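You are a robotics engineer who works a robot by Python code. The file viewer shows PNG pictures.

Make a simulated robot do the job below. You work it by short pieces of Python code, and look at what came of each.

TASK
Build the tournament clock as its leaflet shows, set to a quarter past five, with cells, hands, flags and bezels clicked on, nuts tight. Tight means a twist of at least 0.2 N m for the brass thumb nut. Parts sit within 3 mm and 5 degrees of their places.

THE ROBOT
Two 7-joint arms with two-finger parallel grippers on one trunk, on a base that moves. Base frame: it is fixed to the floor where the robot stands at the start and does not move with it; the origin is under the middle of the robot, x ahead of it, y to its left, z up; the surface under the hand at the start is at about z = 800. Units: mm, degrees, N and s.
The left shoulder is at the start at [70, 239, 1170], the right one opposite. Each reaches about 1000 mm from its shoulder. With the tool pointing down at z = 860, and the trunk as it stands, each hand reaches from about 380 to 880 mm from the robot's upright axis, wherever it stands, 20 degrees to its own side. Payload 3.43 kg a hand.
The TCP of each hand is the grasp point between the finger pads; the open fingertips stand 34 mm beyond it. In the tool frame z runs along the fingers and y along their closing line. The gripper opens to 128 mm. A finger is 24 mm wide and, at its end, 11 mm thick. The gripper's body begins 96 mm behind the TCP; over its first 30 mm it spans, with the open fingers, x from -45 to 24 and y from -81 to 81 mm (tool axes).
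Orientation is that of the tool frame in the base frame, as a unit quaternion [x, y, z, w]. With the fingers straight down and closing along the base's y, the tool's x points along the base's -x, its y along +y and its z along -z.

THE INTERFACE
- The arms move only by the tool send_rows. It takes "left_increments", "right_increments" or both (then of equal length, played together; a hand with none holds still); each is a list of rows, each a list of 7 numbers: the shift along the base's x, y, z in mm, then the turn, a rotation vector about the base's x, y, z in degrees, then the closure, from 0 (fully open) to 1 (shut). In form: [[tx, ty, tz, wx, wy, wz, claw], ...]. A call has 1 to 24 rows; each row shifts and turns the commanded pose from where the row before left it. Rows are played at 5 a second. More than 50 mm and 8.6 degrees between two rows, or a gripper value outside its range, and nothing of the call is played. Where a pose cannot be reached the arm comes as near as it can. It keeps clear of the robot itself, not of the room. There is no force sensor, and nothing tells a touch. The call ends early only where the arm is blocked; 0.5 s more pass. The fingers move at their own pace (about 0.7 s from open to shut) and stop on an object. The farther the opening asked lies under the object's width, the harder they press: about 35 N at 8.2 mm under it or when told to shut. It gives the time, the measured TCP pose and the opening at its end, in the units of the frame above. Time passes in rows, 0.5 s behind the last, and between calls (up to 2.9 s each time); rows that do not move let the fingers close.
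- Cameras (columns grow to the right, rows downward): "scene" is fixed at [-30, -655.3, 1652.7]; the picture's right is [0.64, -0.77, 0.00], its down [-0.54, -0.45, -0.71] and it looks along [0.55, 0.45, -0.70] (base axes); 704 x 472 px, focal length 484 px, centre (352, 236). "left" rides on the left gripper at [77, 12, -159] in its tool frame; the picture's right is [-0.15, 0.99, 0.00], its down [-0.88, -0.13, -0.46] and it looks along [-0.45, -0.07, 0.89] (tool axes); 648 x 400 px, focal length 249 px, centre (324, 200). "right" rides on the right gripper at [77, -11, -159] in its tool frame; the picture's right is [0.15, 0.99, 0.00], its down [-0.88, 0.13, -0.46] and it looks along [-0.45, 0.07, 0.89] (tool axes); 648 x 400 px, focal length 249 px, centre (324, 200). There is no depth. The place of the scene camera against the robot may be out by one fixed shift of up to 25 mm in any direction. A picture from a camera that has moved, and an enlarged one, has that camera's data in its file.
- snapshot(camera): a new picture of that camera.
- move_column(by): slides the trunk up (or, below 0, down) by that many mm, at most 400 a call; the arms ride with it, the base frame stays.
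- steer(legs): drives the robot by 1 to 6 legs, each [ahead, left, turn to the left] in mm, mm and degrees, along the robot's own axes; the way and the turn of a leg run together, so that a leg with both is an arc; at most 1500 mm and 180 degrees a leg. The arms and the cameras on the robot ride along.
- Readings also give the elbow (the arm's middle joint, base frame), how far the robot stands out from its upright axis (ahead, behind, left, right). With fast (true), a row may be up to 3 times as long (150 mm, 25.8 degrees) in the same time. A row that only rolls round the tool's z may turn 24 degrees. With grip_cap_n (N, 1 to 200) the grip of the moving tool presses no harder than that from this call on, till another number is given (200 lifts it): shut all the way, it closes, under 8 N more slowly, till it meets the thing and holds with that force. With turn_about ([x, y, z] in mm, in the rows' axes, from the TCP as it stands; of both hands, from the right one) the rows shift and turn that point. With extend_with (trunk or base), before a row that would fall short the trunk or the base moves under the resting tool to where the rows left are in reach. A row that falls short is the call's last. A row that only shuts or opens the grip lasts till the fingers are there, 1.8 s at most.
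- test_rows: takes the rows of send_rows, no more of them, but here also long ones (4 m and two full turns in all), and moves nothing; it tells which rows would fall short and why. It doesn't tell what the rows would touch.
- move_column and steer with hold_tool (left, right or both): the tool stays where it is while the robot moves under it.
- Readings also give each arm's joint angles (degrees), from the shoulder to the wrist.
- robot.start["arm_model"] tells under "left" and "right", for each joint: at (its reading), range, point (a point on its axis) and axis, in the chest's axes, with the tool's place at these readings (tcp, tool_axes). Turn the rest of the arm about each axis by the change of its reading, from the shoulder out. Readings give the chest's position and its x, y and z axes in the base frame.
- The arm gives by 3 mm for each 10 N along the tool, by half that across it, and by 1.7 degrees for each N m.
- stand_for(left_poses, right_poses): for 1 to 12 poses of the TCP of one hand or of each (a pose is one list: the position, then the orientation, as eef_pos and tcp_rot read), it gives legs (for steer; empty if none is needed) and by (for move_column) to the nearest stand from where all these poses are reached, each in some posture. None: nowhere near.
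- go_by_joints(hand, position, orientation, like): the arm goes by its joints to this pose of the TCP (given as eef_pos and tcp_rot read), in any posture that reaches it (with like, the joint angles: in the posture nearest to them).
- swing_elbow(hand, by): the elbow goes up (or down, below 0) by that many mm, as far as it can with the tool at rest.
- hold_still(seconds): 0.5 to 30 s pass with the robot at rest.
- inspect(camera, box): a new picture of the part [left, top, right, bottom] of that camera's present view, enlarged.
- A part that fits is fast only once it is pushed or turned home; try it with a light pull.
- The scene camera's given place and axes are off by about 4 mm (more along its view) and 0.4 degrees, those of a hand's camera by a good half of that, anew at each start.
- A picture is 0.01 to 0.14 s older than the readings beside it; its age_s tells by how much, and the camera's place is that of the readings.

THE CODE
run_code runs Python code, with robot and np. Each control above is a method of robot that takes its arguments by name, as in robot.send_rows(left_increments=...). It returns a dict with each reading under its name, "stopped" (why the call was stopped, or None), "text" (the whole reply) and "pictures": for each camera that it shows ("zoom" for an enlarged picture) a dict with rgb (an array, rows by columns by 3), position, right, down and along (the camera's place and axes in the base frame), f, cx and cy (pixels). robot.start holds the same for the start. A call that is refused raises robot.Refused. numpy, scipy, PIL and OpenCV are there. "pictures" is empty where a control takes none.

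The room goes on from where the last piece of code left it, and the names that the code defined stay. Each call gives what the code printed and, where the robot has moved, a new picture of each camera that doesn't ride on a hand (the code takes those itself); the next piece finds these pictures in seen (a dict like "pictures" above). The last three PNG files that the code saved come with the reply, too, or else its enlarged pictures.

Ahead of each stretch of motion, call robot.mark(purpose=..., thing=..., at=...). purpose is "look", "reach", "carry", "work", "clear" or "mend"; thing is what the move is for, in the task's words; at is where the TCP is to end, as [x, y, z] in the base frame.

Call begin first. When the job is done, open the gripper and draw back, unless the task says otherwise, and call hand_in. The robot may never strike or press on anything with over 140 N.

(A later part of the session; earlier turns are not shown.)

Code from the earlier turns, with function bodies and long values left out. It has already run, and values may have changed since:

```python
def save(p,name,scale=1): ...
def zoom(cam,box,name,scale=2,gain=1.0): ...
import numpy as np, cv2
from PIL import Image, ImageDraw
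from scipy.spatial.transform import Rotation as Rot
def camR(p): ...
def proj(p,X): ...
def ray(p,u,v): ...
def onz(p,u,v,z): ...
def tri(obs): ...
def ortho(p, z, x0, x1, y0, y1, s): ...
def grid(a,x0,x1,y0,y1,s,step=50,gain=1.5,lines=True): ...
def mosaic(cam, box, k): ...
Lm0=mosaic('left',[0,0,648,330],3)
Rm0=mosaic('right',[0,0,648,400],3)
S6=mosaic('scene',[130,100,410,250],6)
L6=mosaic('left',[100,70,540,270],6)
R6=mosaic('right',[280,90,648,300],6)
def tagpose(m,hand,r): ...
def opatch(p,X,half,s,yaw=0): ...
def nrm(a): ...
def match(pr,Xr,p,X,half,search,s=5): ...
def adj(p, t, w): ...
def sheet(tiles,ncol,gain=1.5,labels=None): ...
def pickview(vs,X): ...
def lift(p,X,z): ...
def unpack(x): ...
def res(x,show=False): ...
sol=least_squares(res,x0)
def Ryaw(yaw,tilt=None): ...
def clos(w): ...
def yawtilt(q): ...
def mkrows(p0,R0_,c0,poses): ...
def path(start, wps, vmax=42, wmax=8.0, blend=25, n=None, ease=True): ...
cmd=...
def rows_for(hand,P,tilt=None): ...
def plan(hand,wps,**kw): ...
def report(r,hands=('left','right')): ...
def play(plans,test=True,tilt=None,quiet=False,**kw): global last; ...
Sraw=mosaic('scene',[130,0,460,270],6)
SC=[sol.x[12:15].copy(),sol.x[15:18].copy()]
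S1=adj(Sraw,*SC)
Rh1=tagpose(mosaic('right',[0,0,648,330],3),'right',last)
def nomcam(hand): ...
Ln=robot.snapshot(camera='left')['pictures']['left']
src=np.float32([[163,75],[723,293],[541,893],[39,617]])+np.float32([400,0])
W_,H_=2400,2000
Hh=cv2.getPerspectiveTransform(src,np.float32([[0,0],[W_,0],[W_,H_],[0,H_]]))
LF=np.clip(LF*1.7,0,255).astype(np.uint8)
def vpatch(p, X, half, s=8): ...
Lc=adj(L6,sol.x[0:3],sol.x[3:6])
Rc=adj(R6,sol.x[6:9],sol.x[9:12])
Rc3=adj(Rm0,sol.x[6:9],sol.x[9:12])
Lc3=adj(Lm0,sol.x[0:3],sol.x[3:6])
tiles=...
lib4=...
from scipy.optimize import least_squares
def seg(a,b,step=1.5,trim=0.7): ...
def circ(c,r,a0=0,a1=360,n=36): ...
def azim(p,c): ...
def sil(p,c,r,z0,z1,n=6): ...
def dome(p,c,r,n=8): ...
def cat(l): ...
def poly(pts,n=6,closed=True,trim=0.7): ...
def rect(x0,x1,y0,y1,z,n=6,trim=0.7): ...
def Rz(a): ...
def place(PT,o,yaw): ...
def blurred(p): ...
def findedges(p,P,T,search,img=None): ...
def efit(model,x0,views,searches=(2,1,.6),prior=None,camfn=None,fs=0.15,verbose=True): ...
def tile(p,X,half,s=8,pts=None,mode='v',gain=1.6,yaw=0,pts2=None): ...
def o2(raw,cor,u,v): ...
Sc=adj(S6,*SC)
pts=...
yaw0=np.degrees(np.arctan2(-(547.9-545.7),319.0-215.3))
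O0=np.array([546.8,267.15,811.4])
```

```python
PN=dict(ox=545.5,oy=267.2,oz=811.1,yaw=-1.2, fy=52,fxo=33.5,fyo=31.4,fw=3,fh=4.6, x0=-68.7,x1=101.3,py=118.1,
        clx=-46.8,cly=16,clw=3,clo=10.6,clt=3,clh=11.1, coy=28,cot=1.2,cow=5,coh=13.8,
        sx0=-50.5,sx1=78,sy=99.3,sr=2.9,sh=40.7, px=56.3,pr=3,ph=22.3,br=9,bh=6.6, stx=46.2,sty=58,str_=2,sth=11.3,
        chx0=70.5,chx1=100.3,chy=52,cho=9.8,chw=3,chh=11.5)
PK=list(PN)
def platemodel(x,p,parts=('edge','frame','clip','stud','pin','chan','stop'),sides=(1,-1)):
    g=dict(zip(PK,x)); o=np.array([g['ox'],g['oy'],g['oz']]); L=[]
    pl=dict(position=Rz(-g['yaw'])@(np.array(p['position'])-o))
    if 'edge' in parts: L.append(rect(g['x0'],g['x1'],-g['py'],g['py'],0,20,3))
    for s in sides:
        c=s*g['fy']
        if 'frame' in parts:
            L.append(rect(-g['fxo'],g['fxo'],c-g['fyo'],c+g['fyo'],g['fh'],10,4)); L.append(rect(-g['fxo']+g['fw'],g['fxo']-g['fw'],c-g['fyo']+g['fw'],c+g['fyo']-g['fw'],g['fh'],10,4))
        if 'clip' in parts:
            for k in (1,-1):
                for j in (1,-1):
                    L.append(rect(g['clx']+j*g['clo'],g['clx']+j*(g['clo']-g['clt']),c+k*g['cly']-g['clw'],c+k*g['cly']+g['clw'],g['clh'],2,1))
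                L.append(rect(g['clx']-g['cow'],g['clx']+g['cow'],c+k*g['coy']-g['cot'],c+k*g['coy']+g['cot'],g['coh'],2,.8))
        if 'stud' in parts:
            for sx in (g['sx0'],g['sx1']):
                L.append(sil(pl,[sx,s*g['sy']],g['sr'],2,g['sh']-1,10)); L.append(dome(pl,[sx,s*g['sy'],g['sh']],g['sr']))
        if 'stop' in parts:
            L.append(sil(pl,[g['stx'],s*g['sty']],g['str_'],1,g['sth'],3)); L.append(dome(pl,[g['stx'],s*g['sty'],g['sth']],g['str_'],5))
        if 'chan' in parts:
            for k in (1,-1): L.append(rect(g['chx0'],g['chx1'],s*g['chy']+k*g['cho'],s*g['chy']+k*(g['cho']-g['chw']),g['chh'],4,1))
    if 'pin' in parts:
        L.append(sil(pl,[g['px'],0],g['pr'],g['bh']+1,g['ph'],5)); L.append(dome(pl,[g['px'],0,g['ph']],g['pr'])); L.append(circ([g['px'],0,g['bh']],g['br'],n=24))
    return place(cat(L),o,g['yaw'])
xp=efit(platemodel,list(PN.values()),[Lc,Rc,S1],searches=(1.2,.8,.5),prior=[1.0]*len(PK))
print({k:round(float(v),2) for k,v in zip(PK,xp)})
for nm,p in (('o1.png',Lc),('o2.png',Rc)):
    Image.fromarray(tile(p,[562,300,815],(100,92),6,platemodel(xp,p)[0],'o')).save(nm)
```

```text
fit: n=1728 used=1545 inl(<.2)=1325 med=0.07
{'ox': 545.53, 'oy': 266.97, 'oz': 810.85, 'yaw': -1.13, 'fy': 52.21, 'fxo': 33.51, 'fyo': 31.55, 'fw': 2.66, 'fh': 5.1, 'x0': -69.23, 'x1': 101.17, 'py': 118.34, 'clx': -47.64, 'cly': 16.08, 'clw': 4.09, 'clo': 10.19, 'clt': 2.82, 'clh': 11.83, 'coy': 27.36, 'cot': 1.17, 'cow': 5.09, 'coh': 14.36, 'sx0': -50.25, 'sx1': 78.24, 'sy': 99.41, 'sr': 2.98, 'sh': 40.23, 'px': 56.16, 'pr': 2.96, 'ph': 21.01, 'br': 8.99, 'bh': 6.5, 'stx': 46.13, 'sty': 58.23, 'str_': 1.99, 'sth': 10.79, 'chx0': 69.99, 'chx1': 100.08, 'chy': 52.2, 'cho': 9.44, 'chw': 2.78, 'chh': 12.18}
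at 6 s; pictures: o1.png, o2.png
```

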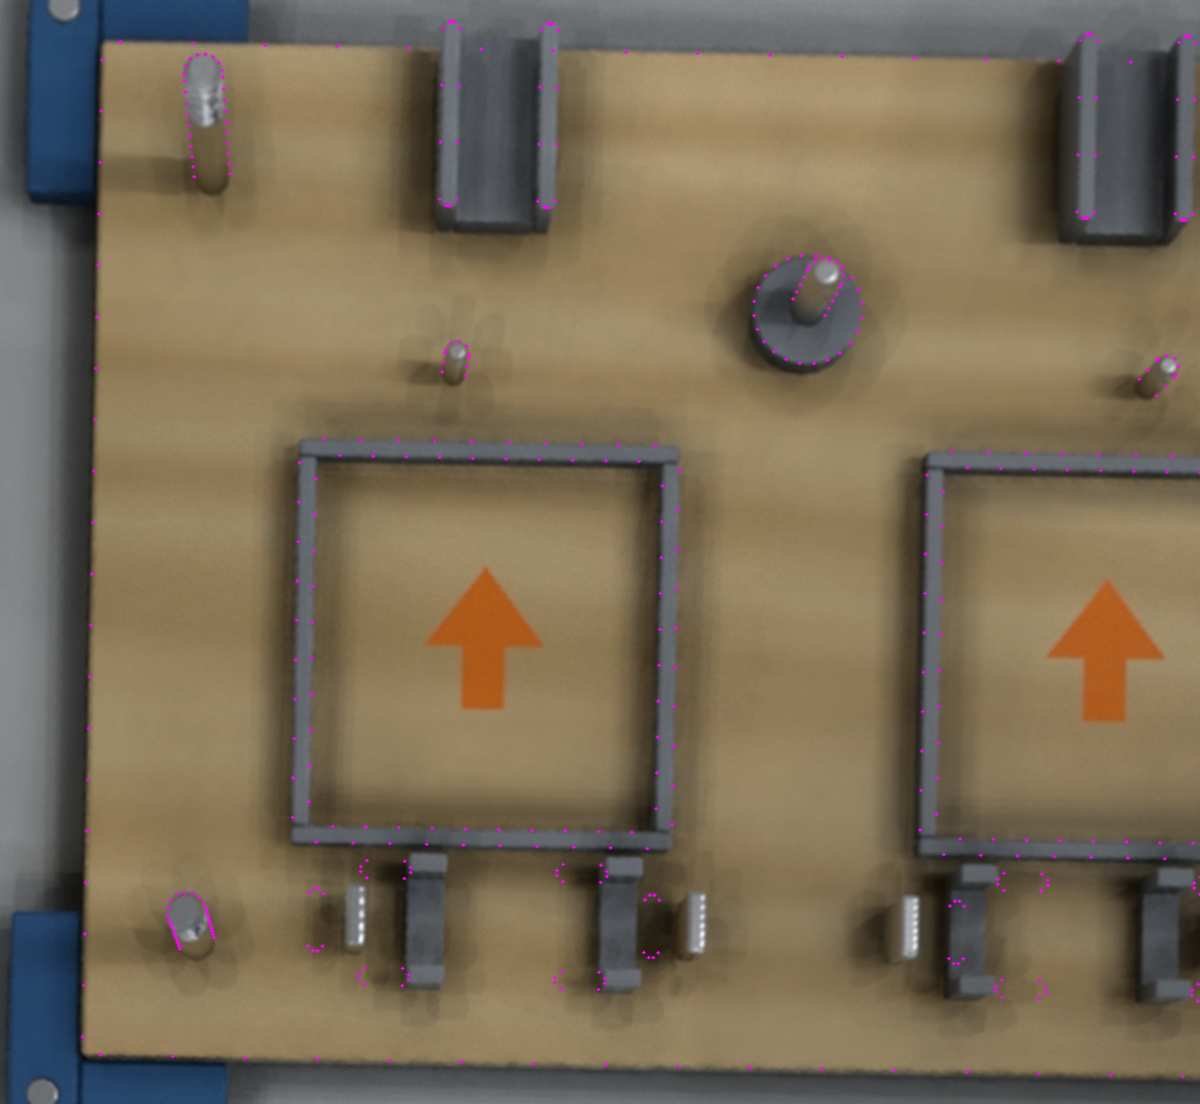

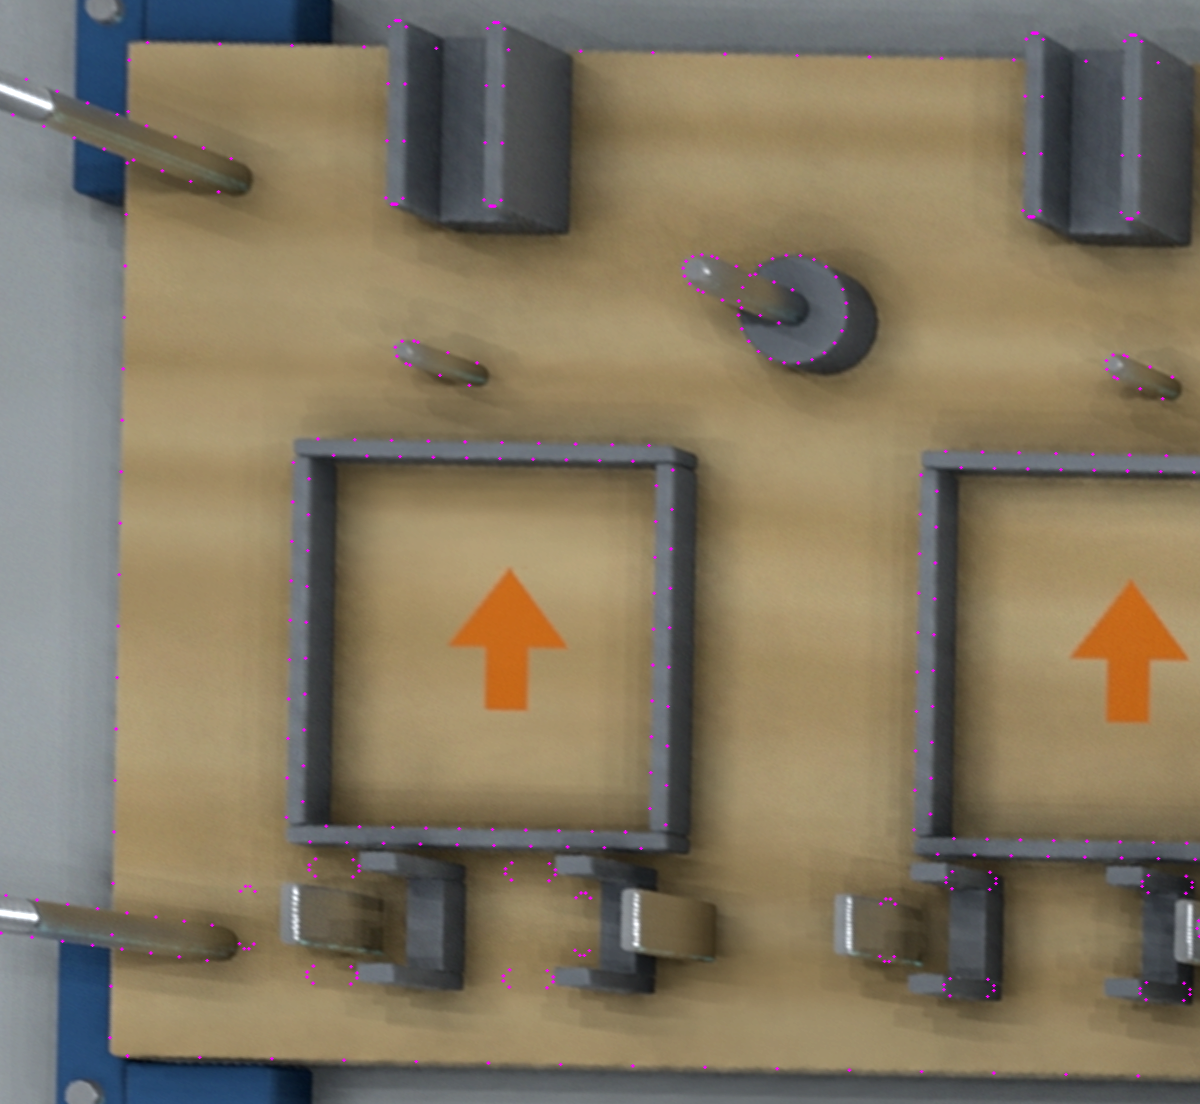

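```python
PN=dict(zip(PK,xp)); PN.update(cy=45.2,clx=-47.1,clw=3,clo=10.6,clt=3,clh=11.4,coy=27.7); PK=list(PN)
def platemodel(x,p,parts=('edge','frame','clip','stud','pin','chan','stop'),sides=(1,-1)):
    g=dict(zip(PK,x)); o=np.array([g['ox'],g['oy'],g['oz']]); L=[]
    pl=dict(position=Rz(-g['yaw'])@(np.array(p['position'])-o))
    if 'edge' in parts: L.append(rect(g['x0'],g['x1'],-g['py'],g['py'],0,20,3))
    for s in sides:
        c=s*g['fy']
        if 'frame' in parts:
            L.append(rect(-g['fxo'],g['fxo'],c-g['fyo'],c+g['fyo'],g['fh'],10,4)); L.append(rect(-g['fxo']+g['fw'],g['fxo']-g['fw'],c-g['fyo']+g['fw'],c+g['fyo']-g['fw'],g['fh'],10,4))
        c=s*g['cy']
        if 'clip' in parts:
            for k in (1,-1):
                for j in (1,-1):
                    L.append(rect(g['clx']+j*g['clo'],g['clx']+j*(g['clo']-g['clt']),c+k*g['cly']-g['clw'],c+k*g['cly']+g['clw'],g['clh'],2,1))
                L.append(rect(g['clx']-g['cow'],g['clx']+g['cow'],c+k*g['coy']-g['cot'],c+k*g['coy']+g['cot'],g['coh'],2,.8))
        if 'stud' in parts:
            for sx in (g['sx0'],g['sx1']):
                L.append(sil(pl,[sx,s*g['sy']],g['sr'],2,g['sh']-1,10)); L.append(dome(pl,[sx,s*g['sy'],g['sh']],g['sr']))
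        if 'stop' in parts:
            L.append(sil(pl,[g['stx'],s*g['sty']],g['str_'],1,g['sth'],3)); L.append(dome(pl,[g['stx'],s*g['sty'],g['sth']],g['str_'],5))
        if 'chan' in parts:
            for k in (1,-1): L.append(rect(g['chx0'],g['chx1'],s*g['chy']+k*g['cho'],s*g['chy']+k*(g['cho']-g['chw']),g['chh'],4,1))
    if 'pin' in parts:
        L.append(sil(pl,[g['px'],0],g['pr'],g['bh']+1,g['ph'],5)); L.append(dome(pl,[g['px'],0,g['ph']],g['pr'])); L.append(circ([g['px'],0,g['bh']],g['br'],n=24))
    return place(cat(L),o,g['yaw'])
xp=efit(platemodel,list(PN.values()),[Lc,Rc,S1],searches=(.8,.5),prior=[1.0]*len(PK))
PN=dict(zip(PK,xp)); print({k:round(float(v),2) for k,v in PN.items()})
# cells: cylinder silhouettes and end discs
def cellmodel(x,p):
    c=np.array(x[:3]); ax=Rz(x[3])@np.array([0,1.,0]); r,hl=x[4],x[5]
    v=c-np.array(p['position']); n=np.cross(ax,v); n/=np.linalg.norm(n); w=np.cross(n,ax)
    L=[seg(c+s*r*n-ax*hl,c+s*r*n+ax*hl,14,2) for s in (1,-1)]
    t=np.linspace(0.25,np.pi-.25,8)[:,None]; near=-np.sign(v@ax)
    for e in (1,-1):
        sg=1 if e==near else -1
        L.append((c+e*ax*hl+(r-.4)*(np.cos(t)*n+sg*np.sin(t)*w), -np.sin(t)*n+sg*np.cos(t)*w))
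    return cat(L)
CE=[efit(cellmodel,[x_,y_,808.2,0,7.2,25],[Rc,S1],searches=(3,1.5,.7),prior=[5,5,3,5,.5,1]) for x_,y_ in ((716.5,76),(762,76))]
print(np.round(CE,2))
sheet([tile(p,c[:3],(36,26),7,cellmodel(c,p)[0]) for c in CE for p in (Rc,S1,Lc)],3,1).save('o1.png')
robot.mark(purpose='reach',thing='cell',at=[716,76,890])
r=robot.steer(legs=[[100,0,0]],hold_tool='right'); last=r; print(r['text'])
```

```text
fit: n=1728 used=1630 inl(<.2)=1450 med=0.06
{'ox': 545.53, 'oy': 266.97, 'oz': 810.84, 'yaw': -1.13, 'fy': 52.2, 'fxo': 33.51, 'fyo': 31.55, 'fw': 2.66, 'fh': 5.11, 'x0': -69.23, 'x1': 101.17, 'py': 118.33, 'clx': -46.73, 'cly': 16.08, 'clw': 2.92, 'clo': 10.57, 'clt': 2.83, 'clh': 11.83, 'coy': 27.83, 'cot': 1.38, 'cow': 4.85, 'coh': 14.06, 'sx0': -50.26, 'sx1': 78.24, 'sy': 99.41, 'sr': 2.98, 'sh': 40.23, 'px': 56.15, 'pr': 2.96, 'ph': 21.01, 'br': 8.99, 'bh': 6.5, 'stx': 46.12, 'sty': 58.22, 'str_': 2.0, 'sth': 10.77, 'chx0': 69.99, 'chx1': 100.09, 'chy': 52.2, 'cho': 9.44, 'chw': 2.78, 'chh': 12.18, 'cy': 45.18}
fit: n=88 used=73 inl(<.2)=46 med=0.11
fit: n=88 used=80 inl(<.2)=49 med=0.13
[[717.03  77.87 807.57  -1.26   8.39  24.77]
 [762.24  76.98 807.84  -1.17   8.23  24.74]]
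time: 9.0
left_eef_pos: [620.6, 333.5, 1113.3]
left_tcp_rot: [-0.002, 1.0, 0.0, -0.001]
left_gripper_width: 127.8
left_joint angles: [93.7, 55.9, -64.5, 111.6, -76.6, 115.5, -120.7]
left_elbow: [433.4, 577.8, 1198.1]
right_eef_pos: [655.9, -665.4, 990.3]
right_tcp_rot: [0.999, -0.05, 0.0, 0.0]
right_gripper_width: 89.8
right_joint angles: [99.7, 74.2, -93.2, 75.9, -88.9, 96.4, 7.5]
right_elbow: [319.0, -641.6, 1188.2]
trunk travel left (down, up): [-647.0, 293.0]
robot x, y, heading: [100.8, -2.8, 0.0]
stands out: [656.0, 299.0, 659.0, 733.0]
chest position: [104.8, 0.0, 1167.7]
chest axes: [[1.0, 0.0, -0.003], [0.0, 1.0, 0.0008], [0.003, -0.0008, 1.0]]
at 9 s; pictures: scene, o1.png
```

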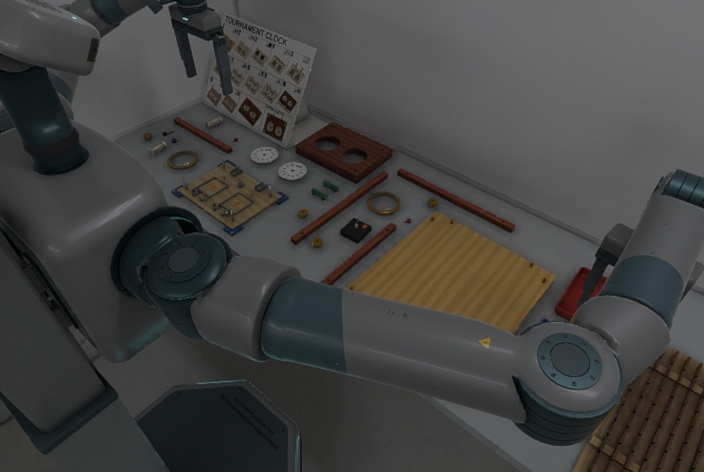

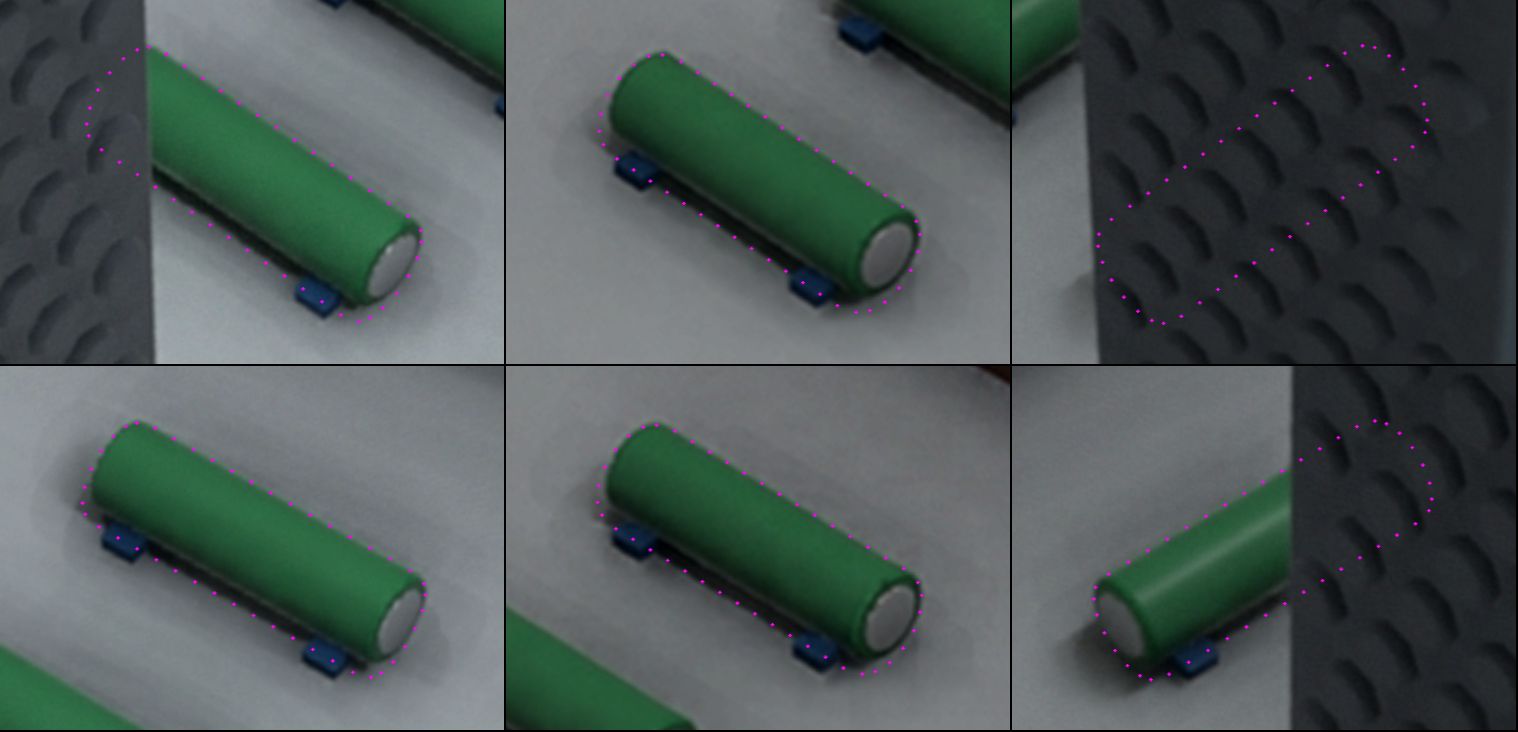

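```python
lib5=r'''
def chroma(p,kind):
    a=cv2.GaussianBlur(p['rgb'].astype(np.float32),(0,0),0.9); R_,G_,B_=a[...,0],a[...,1],a[...,2]; s=R_+G_+B_+12
    f={'g':(G_-.5*(R_+B_))/s,'r':(R_-.5*(G_+B_))/s,'b':(B_-.5*(R_+G_))/s,'y':(.5*(R_+G_)-B_)/s}[kind]
    q=dict(p); q['_b']=np.log(np.clip(f+.3,.02,2)); return q
def clone(p,**k):
    q=dict(p); q.update(k); return q
'''
open('lib5.py','w').write(lib5); exec(lib5)
HC={'left':[sol.x[0:3].copy(),sol.x[3:6].copy()],'right':[sol.x[6:9].copy(),sol.x[9:12].copy()]}
PICS=[]
def handpic(hand,box,k=6):
    m=tagpose(mosaic(hand,box,k),hand,last); m['cmd']=dict(cmd[hand]); m['t']=last['time']; m['w']=last[hand+'_gripper_width']
    m['raw']={k_:np.array(m[k_]) for k_ in ('position','right','down','along')}
    return m
def locate(m,model,searches=(4,2,1,.5),prior=(2,2,2,.3,.3,.3),x0=None,verbose=True):
    x=efit(lambda x,p:model(p),np.zeros(6) if x0 is None else x0,[m],searches=searches,prior=prior,camfn=lambda x,i,p:adj(p,x[:3],x[3:]),verbose=verbose)
    q=adj(m,x[:3],x[3:]); q['dx']=x
    if verbose: print('camera correction',np.round(x,2))
    return q
cmd['left']['p']=np.array(last['left_eef_pos'],float)
L2=handpic('left',[40,0,560,280],4)
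L2c=locate(L2,lambda p:platemodel(xp,p)); PICS.append({k:v for k,v in L2c.items() if k not in('rgb','_b')})
CE=[efit(cellmodel,c,[chroma(p,'g') for p in (Rc,S1,L2c)],searches=(2,1.,.5),prior=[5,5,3,5,.5,1]) for c in CE]
print(np.round(CE,2))
sheet([tile(p,c[:3],(36,26),7,cellmodel(c,p)[0]) for c in CE for p in (Rc,S1,L2c)],3,1).save('o1.png')
B=(460,980,-220,740,1.5)
grid(ortho(L2c,814,*B),*B).save('o2.png')
```

```text
fit: n=576 used=561 inl(<.2)=408 med=0.10
camera correction [-0.03  0.98 -2.04 -0.02 -0.11 -0.25]
fit: n=132 used=86 inl(<.2)=63 med=0.07
fit: n=132 used=82 inl(<.2)=75 med=0.05
[[717.02  77.78 808.49  -1.14   7.52  24.26]
 [763.    76.54 809.08  -1.16   6.52  25.13]]
at 9 s; pictures: o1.png, o2.png
```

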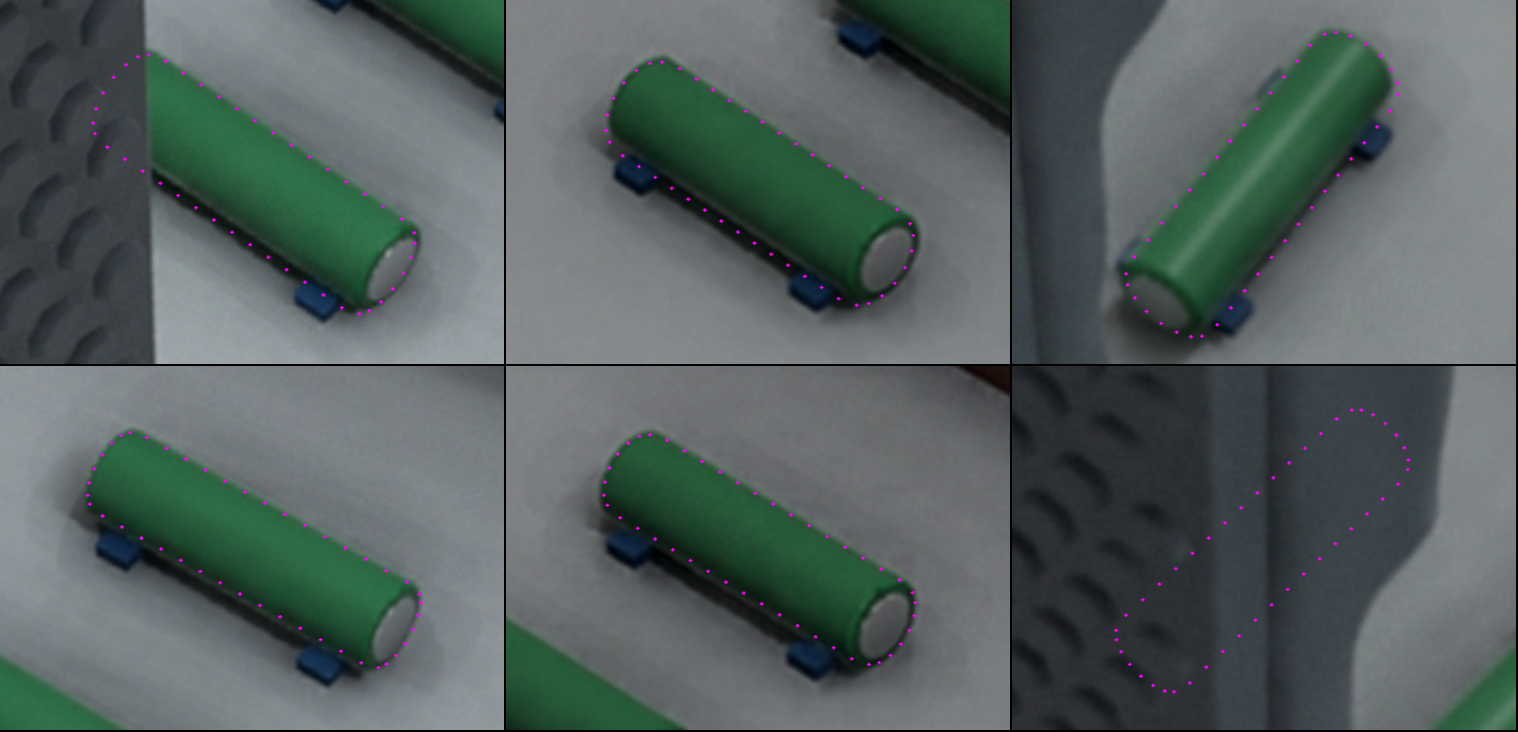

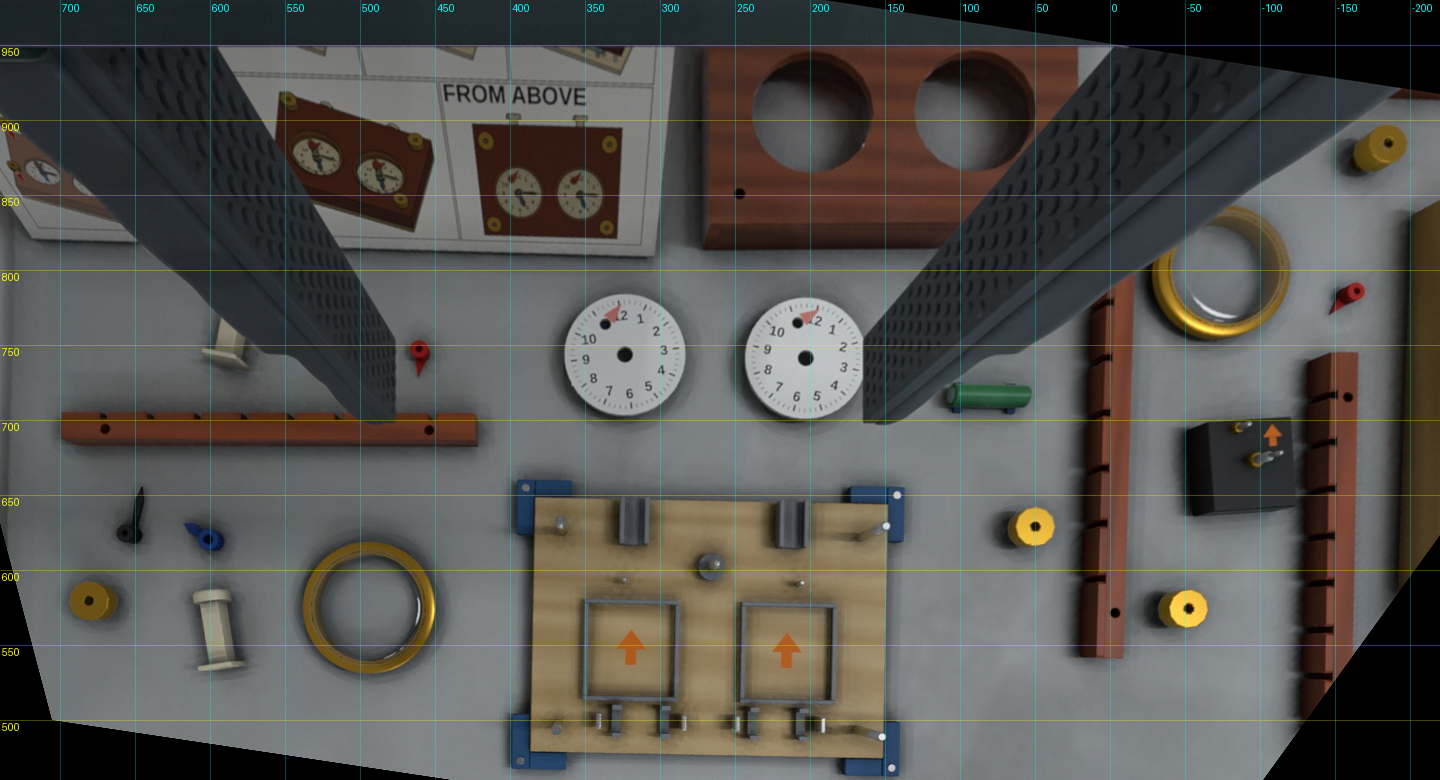

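```python
del L2c['_b']
robot.mark(purpose='reach',thing='cell',at=[717.5,77.3,872])
P=plan('left',[(717.5,77.3,930,88.87,30),(717.5,77.3,872,88.87,30)],blend=50)
print(len(P)); r=play({'left':P})
L3=handpic('left',[130,20,520,300],6)
Sx=adj(mosaic('scene',[270,140,380,215],6),*SC)
Image.fromarray(np.clip(L3['rgb']*1.5,0,255).astype(np.uint8)).resize((1170,840),Image.LANCZOS).save('o1.png')
Image.fromarray(tile(Sx,[717,77,835],(70,55),7)).save('o2.png')
```

```text
14
t=13.0 left tcp [716.6, 77.6, 872.6] err [-0.9  0.3  0.6] yaw 88.54 tilt [ 0.16 -0.16] w 30.2 j [86.2, 24.3, -93.6, 95.4, -94.3, 85.3, -20.0]
at 13 s; pictures: scene, o1.png, o2.png
```

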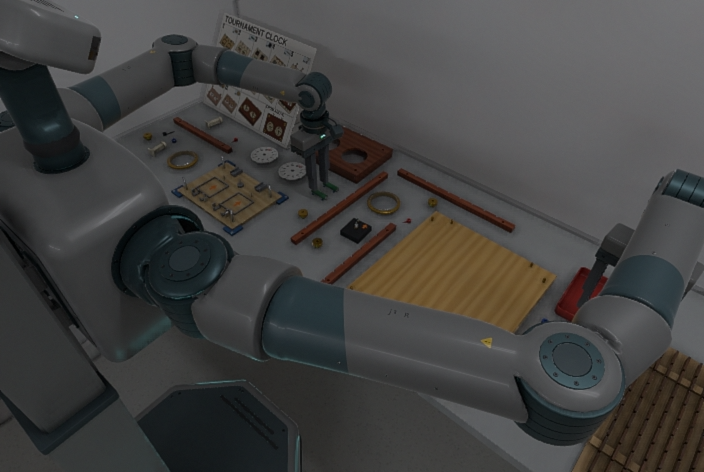

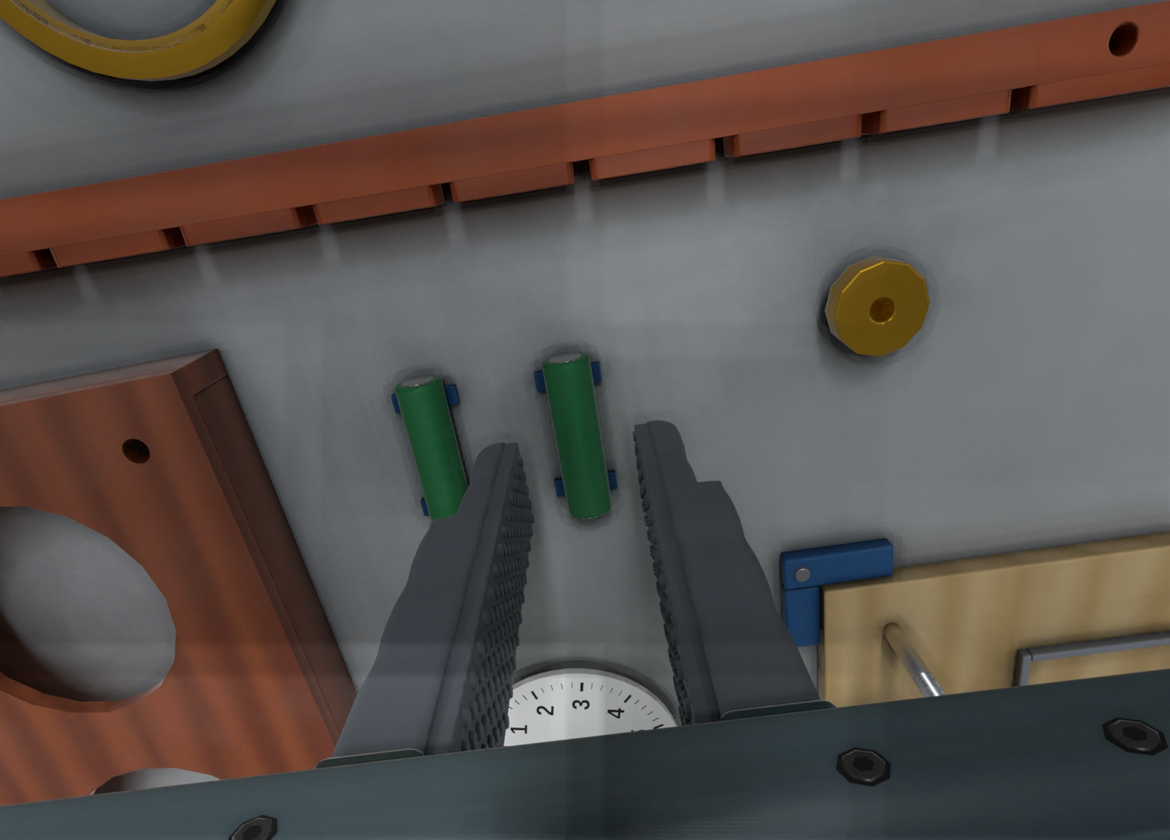

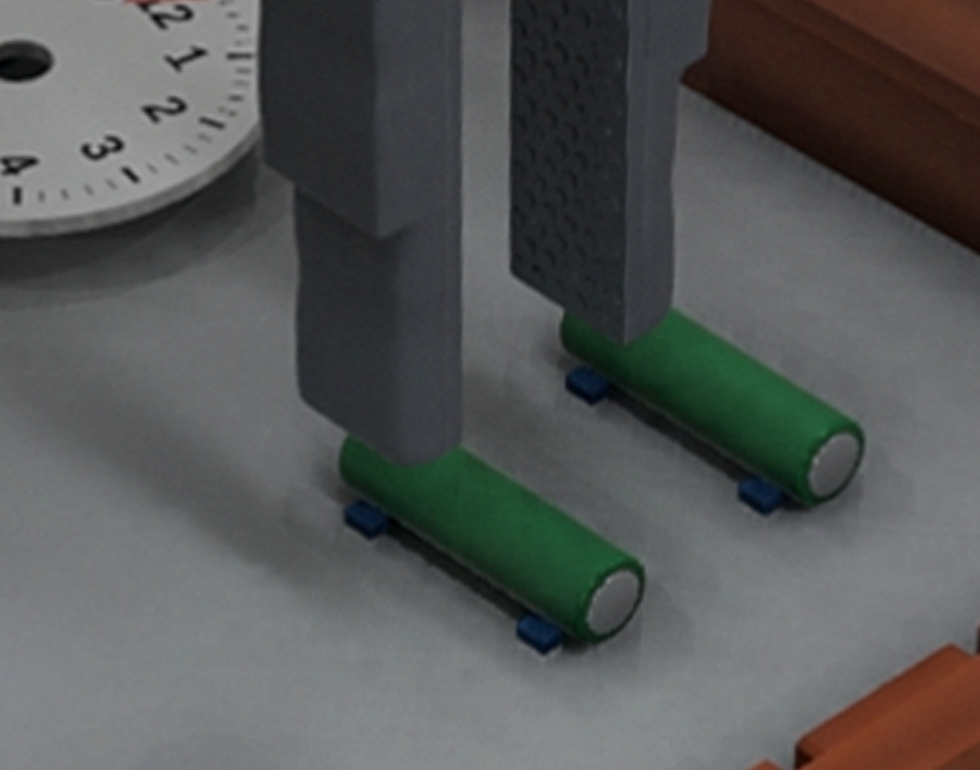

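```python
def gripmask(p,P):
    # True where the gripper hides the point P from its own camera
    if 'tcp' not in p: return np.zeros(len(P),bool)
    hand=p['cam']; tc,_=nomcam(hand); Rt=Rot.from_quat(p['q']).as_matrix()
    D=(P-np.array(p['position']))@Rt; w=p.get('w',128)/2
    hid=np.zeros(len(P),bool)
    boxes=[([-14,w-2,-5],[14,w+13,36]),([-14,-w-13,-5],[14,-w+2,36]),([-15,w-2,-100],[15,w+19,-0]),([-15,-w-19,-100],[15,-w+2,-0]),([-60,-90,-130],[26,90,-93])]
    for lo,hi in boxes:
        t0=(np.array(lo)-tc)/np.where(np.abs(D)<1e-9,1e-9,D); t1=(np.array(hi)-tc)/np.where(np.abs(D)<1e-9,1e-9,D)
        a=np.minimum(t0,t1).max(1); b=np.maximum(t0,t1).min(1); hid|=(a<b)&(a<1)&(b>0)
    return hid
_fe=findedges
def findedges(p,P,T,search,img=None):
    e,n,sc,w=_fe(p,P,T,search,img)
    if not p.get('nomask'): w=w*(~gripmask(p,P))
    return e,n,sc,w
for m in (Lc,Rc,Lc3,Rc3): m['w']=128
CI={}
def fitcirc(c,r,views,prior=(3,3,3,.5),searches=(2,1,.5),a=(0,360),verbose=False):
    return efit(lambda x,p:circ(x[:3],x[3],*a),[*c,r],views,searches=searches,prior=prior,verbose=verbose)
VW=[Lc,Rc,S1,L2c]
for n in ('h1','h2','h5','nutA','nutB','nutC','dialL'):
    CI[n]=fitcirc(P_[n] if 'P_' in globals() else unpack(sol.x)[1][n],5.3 if n=='dialL' else 3.2,VW); print(n,np.round(CI[n],2))
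CI['dialR']=fitcirc([741.3,202.8,814.5],5.3,VW); print(np.round(CI['dialR'],2))
CI['dialRo']=fitcirc(CI['dialR'][:3],40.1,[Lc,L2c],prior=(.1,.1,.1,1)); print(np.round(CI['dialRo'],2))
X,e=tri([(S1,*proj(S1,[1020-268/1.5+20,740-698.5/1.5,810])),(L2c,*proj(L2c,[980-193.5/1.5,740-739.5/1.5,814]))]); print('case hole',X,e)
CI['caseNL']=fitcirc(X,3.5,[S1,L2c]); print(np.round(CI['caseNL'],2))
X=lift(S1,[1040-266/1.5,740-1004/1.5,810],CI['caseNL'][2]); CI['caseNR']=fitcirc(X,3.5,[S1],prior=(3,3,.01,.5)); print(np.round(CI['caseNR'],2))
X=lift(S1,[1040-583/1.5,740-902/1.5,810],808.8); CI['scrFR']=fitcirc(X,2.5,[S1,L2c],prior=(3,3,.3,.5)); print(np.round(CI['scrFR'],2))
def mapmodel(p,names,parts=None):
    L=[circ(CI[n][:3],CI[n][3],n=24) for n in names]
    if parts: L.append(platemodel(xp,p,parts))
    return cat(L)
mm=lambda p:mapmodel(p,['h2','nutA','dialRo','caseNR','scrFR'],('edge','frame','stud'))
L3c=locate(L3,mm)
Image.fromarray(tile(L3c,[715,70,815],(165,110),4,mm(L3c)[0],'o',yaw=90)).save('o1.png')
sheet([tile(L3c,[717.5,70,838],(32,24),12,mode='o',yaw=90,gain=2.2),tile(Sx,[717.5,77,838],(32,24),12,gain=2.2)],2,1).save('o2.png')
```

```text
h1 [692.09 453.06 817.24   3.33]
h2 [571.17  -0.91 817.32   3.4 ]
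h5 [692.89 667.6  817.13   3.31]
nutA [628.18  52.52 818.39   3.25]
nutB [573.92 -48.79 818.49   3.31]
nutC [579.05 677.58 818.14   3.2 ]
dialL [743.29 323.36 814.47   5.27]
[740.97 202.94 814.45   5.27]
[740.95 202.99 814.42  40.21]
case hole [839.21395917 250.80080641 831.46532477] [np.float64(0.0722103560304712), np.float64(0.07221035603080243)]
[839.06 250.72 831.49   3.57]
[840.45  52.17 831.49   3.74]
[650.99 139.76 809.28   2.41]
fit: n=472 used=118 inl(<.2)=108 med=0.07
camera correction [-0.46 -0.12 -1.64 -0.19 -0.05 -0.15]
at 13 s; pictures: o1.png, o2.png
```

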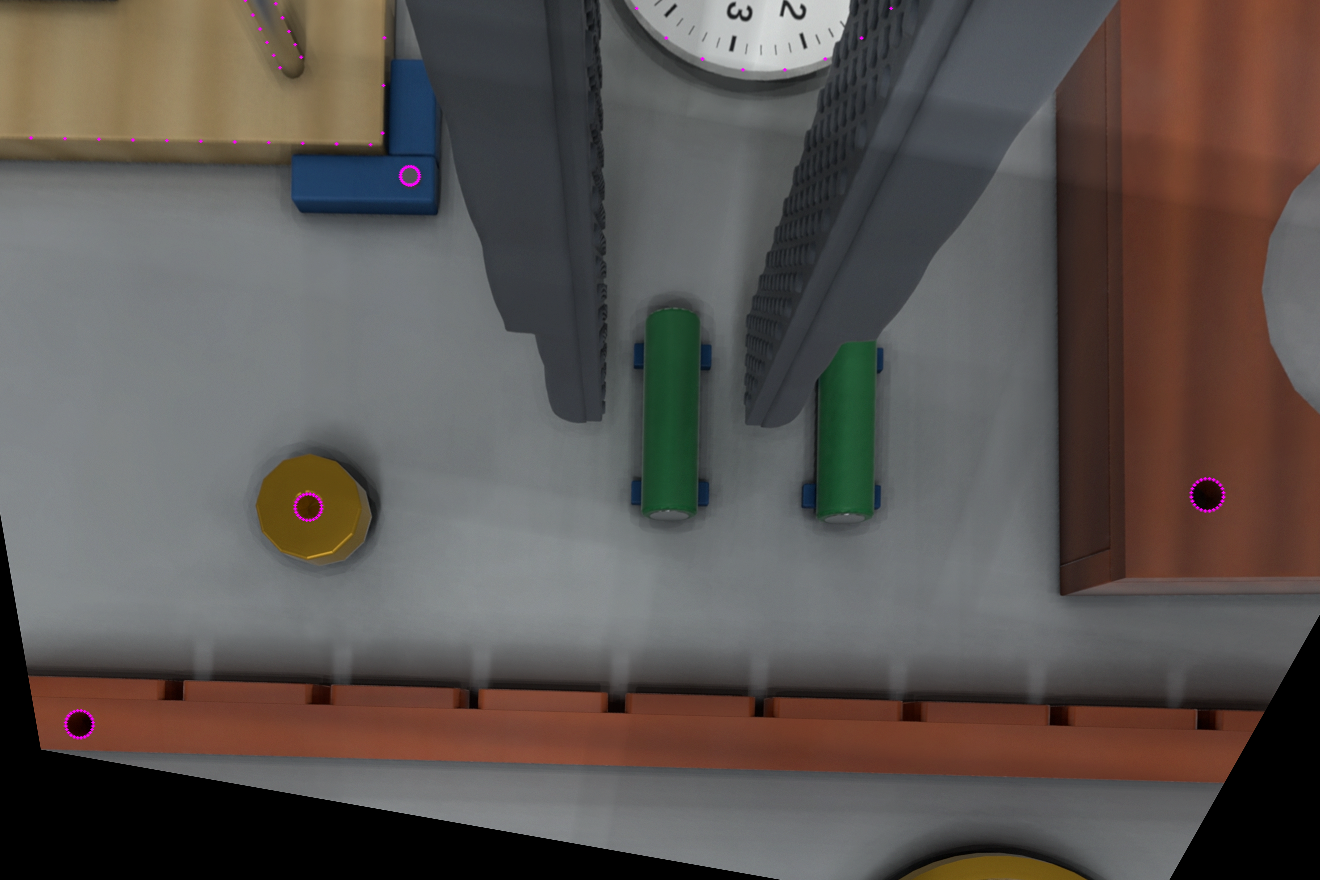

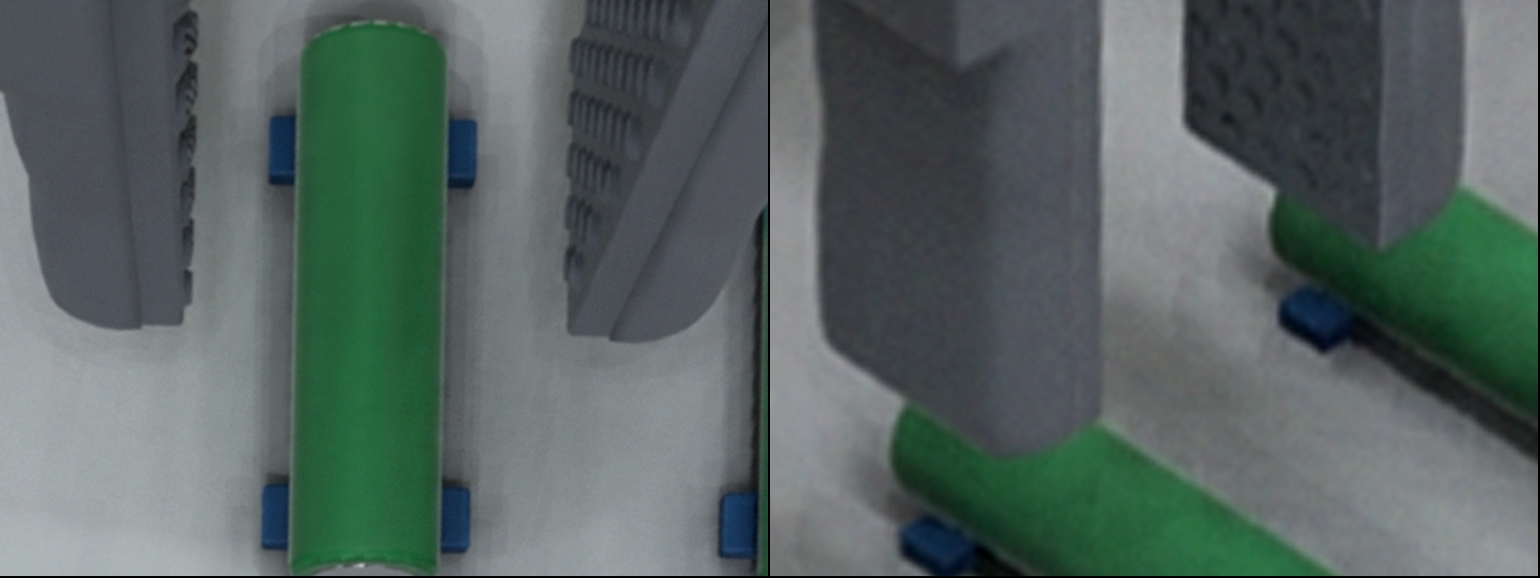

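```python
tile(L3c,[717.5,70,838],(32,24),12,mode='o',yaw=90); bL=tile.back
tile(Sx,[717.5,77,838],(32,24),12); bS=tile.back
A,e=tri([bL(568,333.5),bS(1379-770,249.5)]); print('far pad, camera-side corner',A,e)
Bq=onz(*bS(1186-770,127.5),A[2]); print('far pad, other corner',Bq,np.linalg.norm(A-Bq),np.degrees(np.arctan2(*(Bq-A)[1::-1])))
C=onz(*bL(181.5,324.5),A[2]); print('near pad corner',C,np.linalg.norm(A-C),np.degrees(np.arctan2(*(A-C)[1::-1])))
tip=(A+C)/2+(Bq-A)/2; print('tip centre',tip,'cmd tip',cmd['left']['p']-[0,0,34])
print('cam',L3c['position'], 'in tool',Ryaw(88.87).as_matrix().T@(L3c['position']-(tip+[0,0,34])))
for m,y in ((Lc,0),(L2c,0),(L3c,88.87)): print(np.round(camR(m)@Ryaw(y).as_matrix(),4).tolist())
CE=[efit(cellmodel,[c[0],c[1],808.5,-1.15,7,25],[chroma(p,'g') for p in (Rc,S1,L3c)],searches=(1.,.5),prior=[5,5,3,5,.2,1]) for c in CE]
print(np.round(CE,2))
```

```text
far pad, camera-side corner [732.53461199  65.45225575 840.14335463] [np.float64(0.01619470075013552), np.float64(0.01619470074994574)]
far pad, other corner [733.00462276  88.54219196 840.14335463] 23.094719408326224 88.83386793240902
near pad corner [700.67060256  66.20621488 840.14335463] 31.872928193990788 -1.3554671110519787
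tip centre [716.83761266  77.37420342 840.14335463] cmd tip [717.5  77.3 838. ]
cam [7.03807985e+02 8.70913087e-01 1.03120157e+03] in tool [  76.74536876   11.51837676 -157.05821464]
[[-0.1486, 0.9889, -0.0011], [-0.8808, -0.1329, -0.4544], [-0.4494, -0.0666, 0.8908]]
[[-0.1488, 0.9889, -0.0023], [-0.8811, -0.1335, -0.4537], [-0.449, -0.0656, 0.8912]]
[[-0.1542, 0.9881, -0.0021], [-0.8787, -0.1382, -0.457], [-0.4517, -0.0687, 0.8895]]
fit: n=132 used=95 inl(<.2)=74 med=0.08
fit: n=132 used=100 inl(<.2)=87 med=0.08
[[718.07  77.84 808.53  -1.2    6.73  25.05]
 [763.29  76.82 808.69  -1.17   6.58  25.1 ]]
at 13 s; pictures: none, as the robot has not moved
```

```python
TC={}
Rt=Ryaw(88.7).as_matrix()
TC['left']=dict(t=Rt.T@(L3c['position']-tip), R=camR(L3c)@Rt)   # camera in the fingertip frame
def tippose(m):
    k=TC[m['cam']]; Rt=camR(m).T@k['R']; U,_,Vt=np.linalg.svd(Rt); Rt=U@Vt
    return np.array(m['position'])-Rt@k['t'],Rt
def tipinfo(m):
    t,Rt=tippose(m); y,tl=yawtilt(Rot.from_matrix(Rt).as_quat()); c=m['cmd']
    dy=(y-c['yaw']+180)%360-180
    print('tip',np.round(t,2),'tip-cmd',np.round(t-c['p'],2),'yaw %.2f (%+.2f)'%(y,dy),'tilt',np.round(tl[:2],2)); return t,y
def steps(hand,pts):
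    c=cmd[hand]; cur=np.array([*c['p'],c['yaw'],c['w']]); out=[]
    for q in pts:
        cur=cur.copy()
        for k,v in q.items():
            i={'x':0,'y':1,'z':2,'yaw':3,'w':4}[k.lstrip('d')]
            cur[i]=cur[i]+v if k[0]=='d' else v
        out.append(cur)
    return np.array(out)
def hold(P,w=None,n=1):
    q=P[-1].copy()
    if w is not None: q[4]=w
    return np.vstack([P]+[q]*n)
OFF={'left':tip-cmd['left']['p']}
g=np.array([718.05,77.8,806.0])-OFF['left']; print(g)
robot.mark(purpose='reach',thing='cell',at=g.tolist())
P=hold(hold(plan('left',[(*g,88.95,26)],vmax=14)),0)
r=play({'left':P})
L4=handpic('left',[130,20,520,300],4); L4c=locate(L4,lambda p:mapmodel(p,['h2','nutA','dialRo','caseNR','scrFR'],('edge',))); t4,_=tipinfo(L4c)
c4=efit(cellmodel,CE[0],[chroma(L4c,'g')|{'nomask':1}],searches=(1.5,.5),prior=[5,5,.01,5,.2,.1]); print(np.round(c4,2))
Sx=adj(mosaic('scene',[270,150,380,220],6),*SC)
sheet([tile(L4c,c4[:3],(36,36),9,cellmodel(c4,L4c)[0],mode='o',yaw=90,gain=2.2),tile(Sx,c4[:3],(36,36),9,cellmodel(c4,Sx)[0],gain=2.2)],2,1).save('o2.png')
```

```text
[718.71238734  77.72579658 837.85664537]
t=14.9 left tcp [718.0, 80.6, 839.1] err [-0.7  2.9  1.2] yaw 88.54 tilt [-0.   -0.16] w 13.2 j [84.3, 24.2, -95.6, 94.5, -96.2, 82.4, -20.5]
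fit: n=200 used=82 inl(<.2)=77 med=0.06
camera correction [-0.65 -0.98 -0.57  0.03 -0.07 -0.12]
tip [717.85  79.91 807.04] tip-cmd [ -0.86   2.18 -30.82] yaw 88.72 (-0.23) tilt [ 0.01 -0.12]
fit: n=44 used=32 inl(<.2)=28 med=0.07
[717.97  77.73 808.53  -1.26   6.72  25.06]
at 15 s; pictures: scene, o2.png
```

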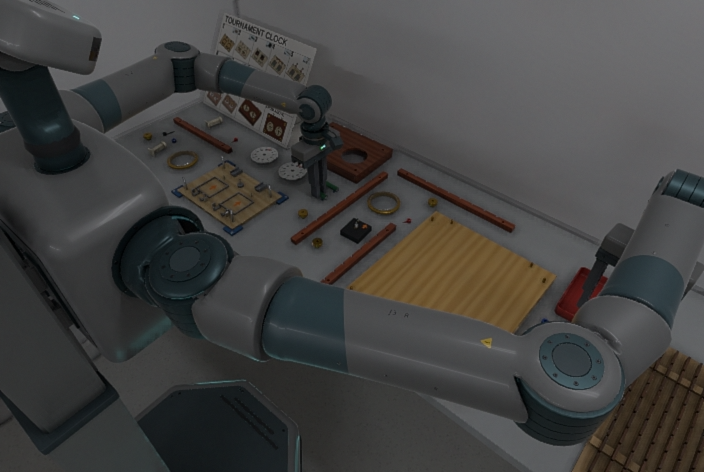

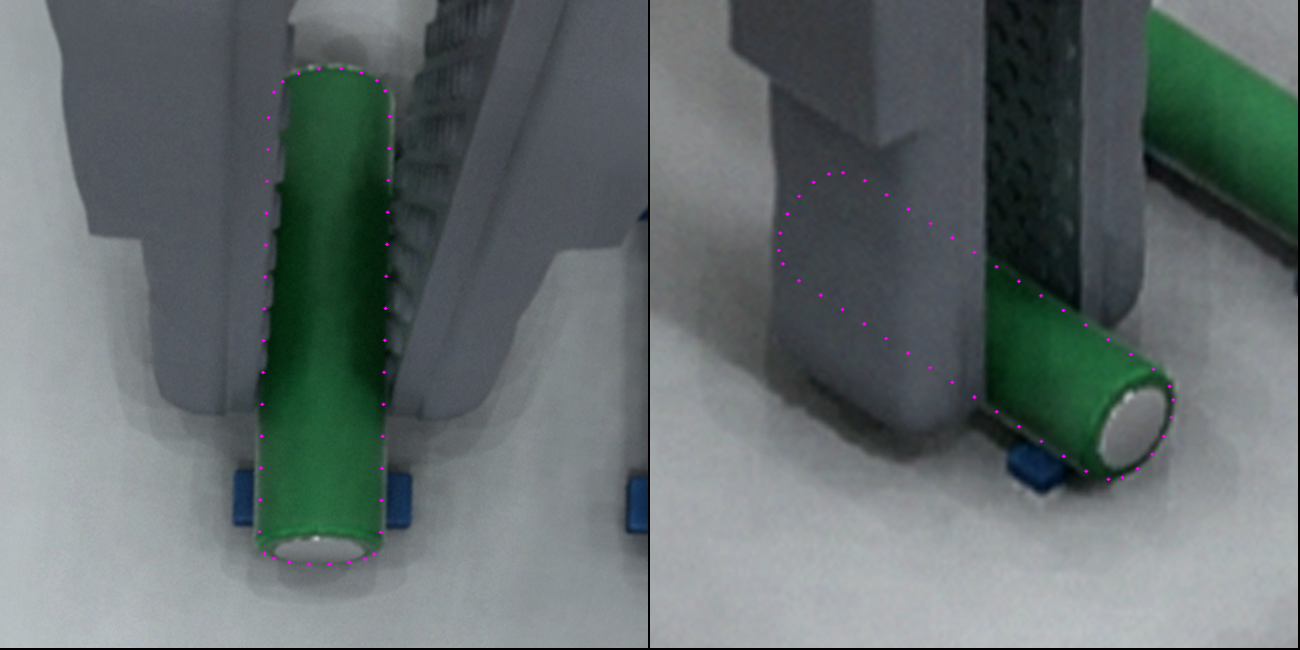

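```python
robot.mark(purpose='mend',thing='cell',at=(cmd['left']['p']+[0.1,-2.2,-0.9]).tolist())
r=play({'left':steps('left',[dict(w=21),dict(dx=.1,dy=-2.2,dz=-.9,dyaw=.1)])})
L4=handpic('left',[130,20,520,300],4); L4c=locate(L4,lambda p:mapmodel(p,['h2','nutA','dialRo','caseNR','scrFR'],('edge',))); t4,_=tipinfo(L4c)
c4=efit(cellmodel,CE[0],[chroma(L4c,'g')|{'nomask':1}],searches=(1.5,.5),prior=[5,5,.01,5,.2,.1]); print(np.round(c4,2))
print(r['text'])
```

```text
t=16.0 left tcp [717.3, 77.8, 837.8] err [-1.5  2.3  0.8] yaw 88.54 tilt [ 0.16 -0.  ] w 20.9 j [84.2, 23.9, -95.7, 94.2, -96.3, 82.4, -20.4]
fit: n=200 used=78 inl(<.2)=69 med=0.05
camera correction [-1.36 -0.17 -0.57 -0.06 -0.07 -0.15]
tip [717.64  77.84 805.19] tip-cmd [ -1.17   2.31 -31.77] yaw 88.74 (-0.31) tilt [ 0.08 -0.06]
fit: n=44 used=40 inl(<.2)=38 med=0.06
[718.91  77.64 808.53  -1.22   6.71  25.06]
time: 16.0
left_eef_pos: [717.3, 77.8, 837.8]
left_tcp_rot: [-0.698, 0.716, 0.001, 0.001]
left_gripper_width: 20.9
left_joint angles: [84.2, 23.9, -95.7, 94.2, -96.3, 82.4, -20.4]
left_elbow: [574.9, 384.8, 1123.4]
right_eef_pos: [657.2, -665.8, 990.0]
right_tcp_rot: [0.999, -0.05, 0.0, 0.0]
right_gripper_width: 89.8
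right_joint angles: [99.6, 74.3, -93.2, 76.1, -88.9, 96.4, 7.7]
right_elbow: [314.5, -643.4, 1190.6]
left joints allow a turn about the tool's z of: [150.0, -190.0]
trunk travel left (down, up): [-647.0, 293.0]
robot x, y, heading: [100.8, -2.8, 0.0]
stands out: [682.0, 299.0, 452.0, 734.0]
chest position: [105.8, -2.5, 1167.9]
chest axes: [[1.0, 0.0, -0.004], [0.0, 1.0, 0.0019], [0.004, -0.0019, 1.0]]
at 16 s; pictures: scene, 234_zoom.png, 235_zoom.png, 236_zoom.png
```

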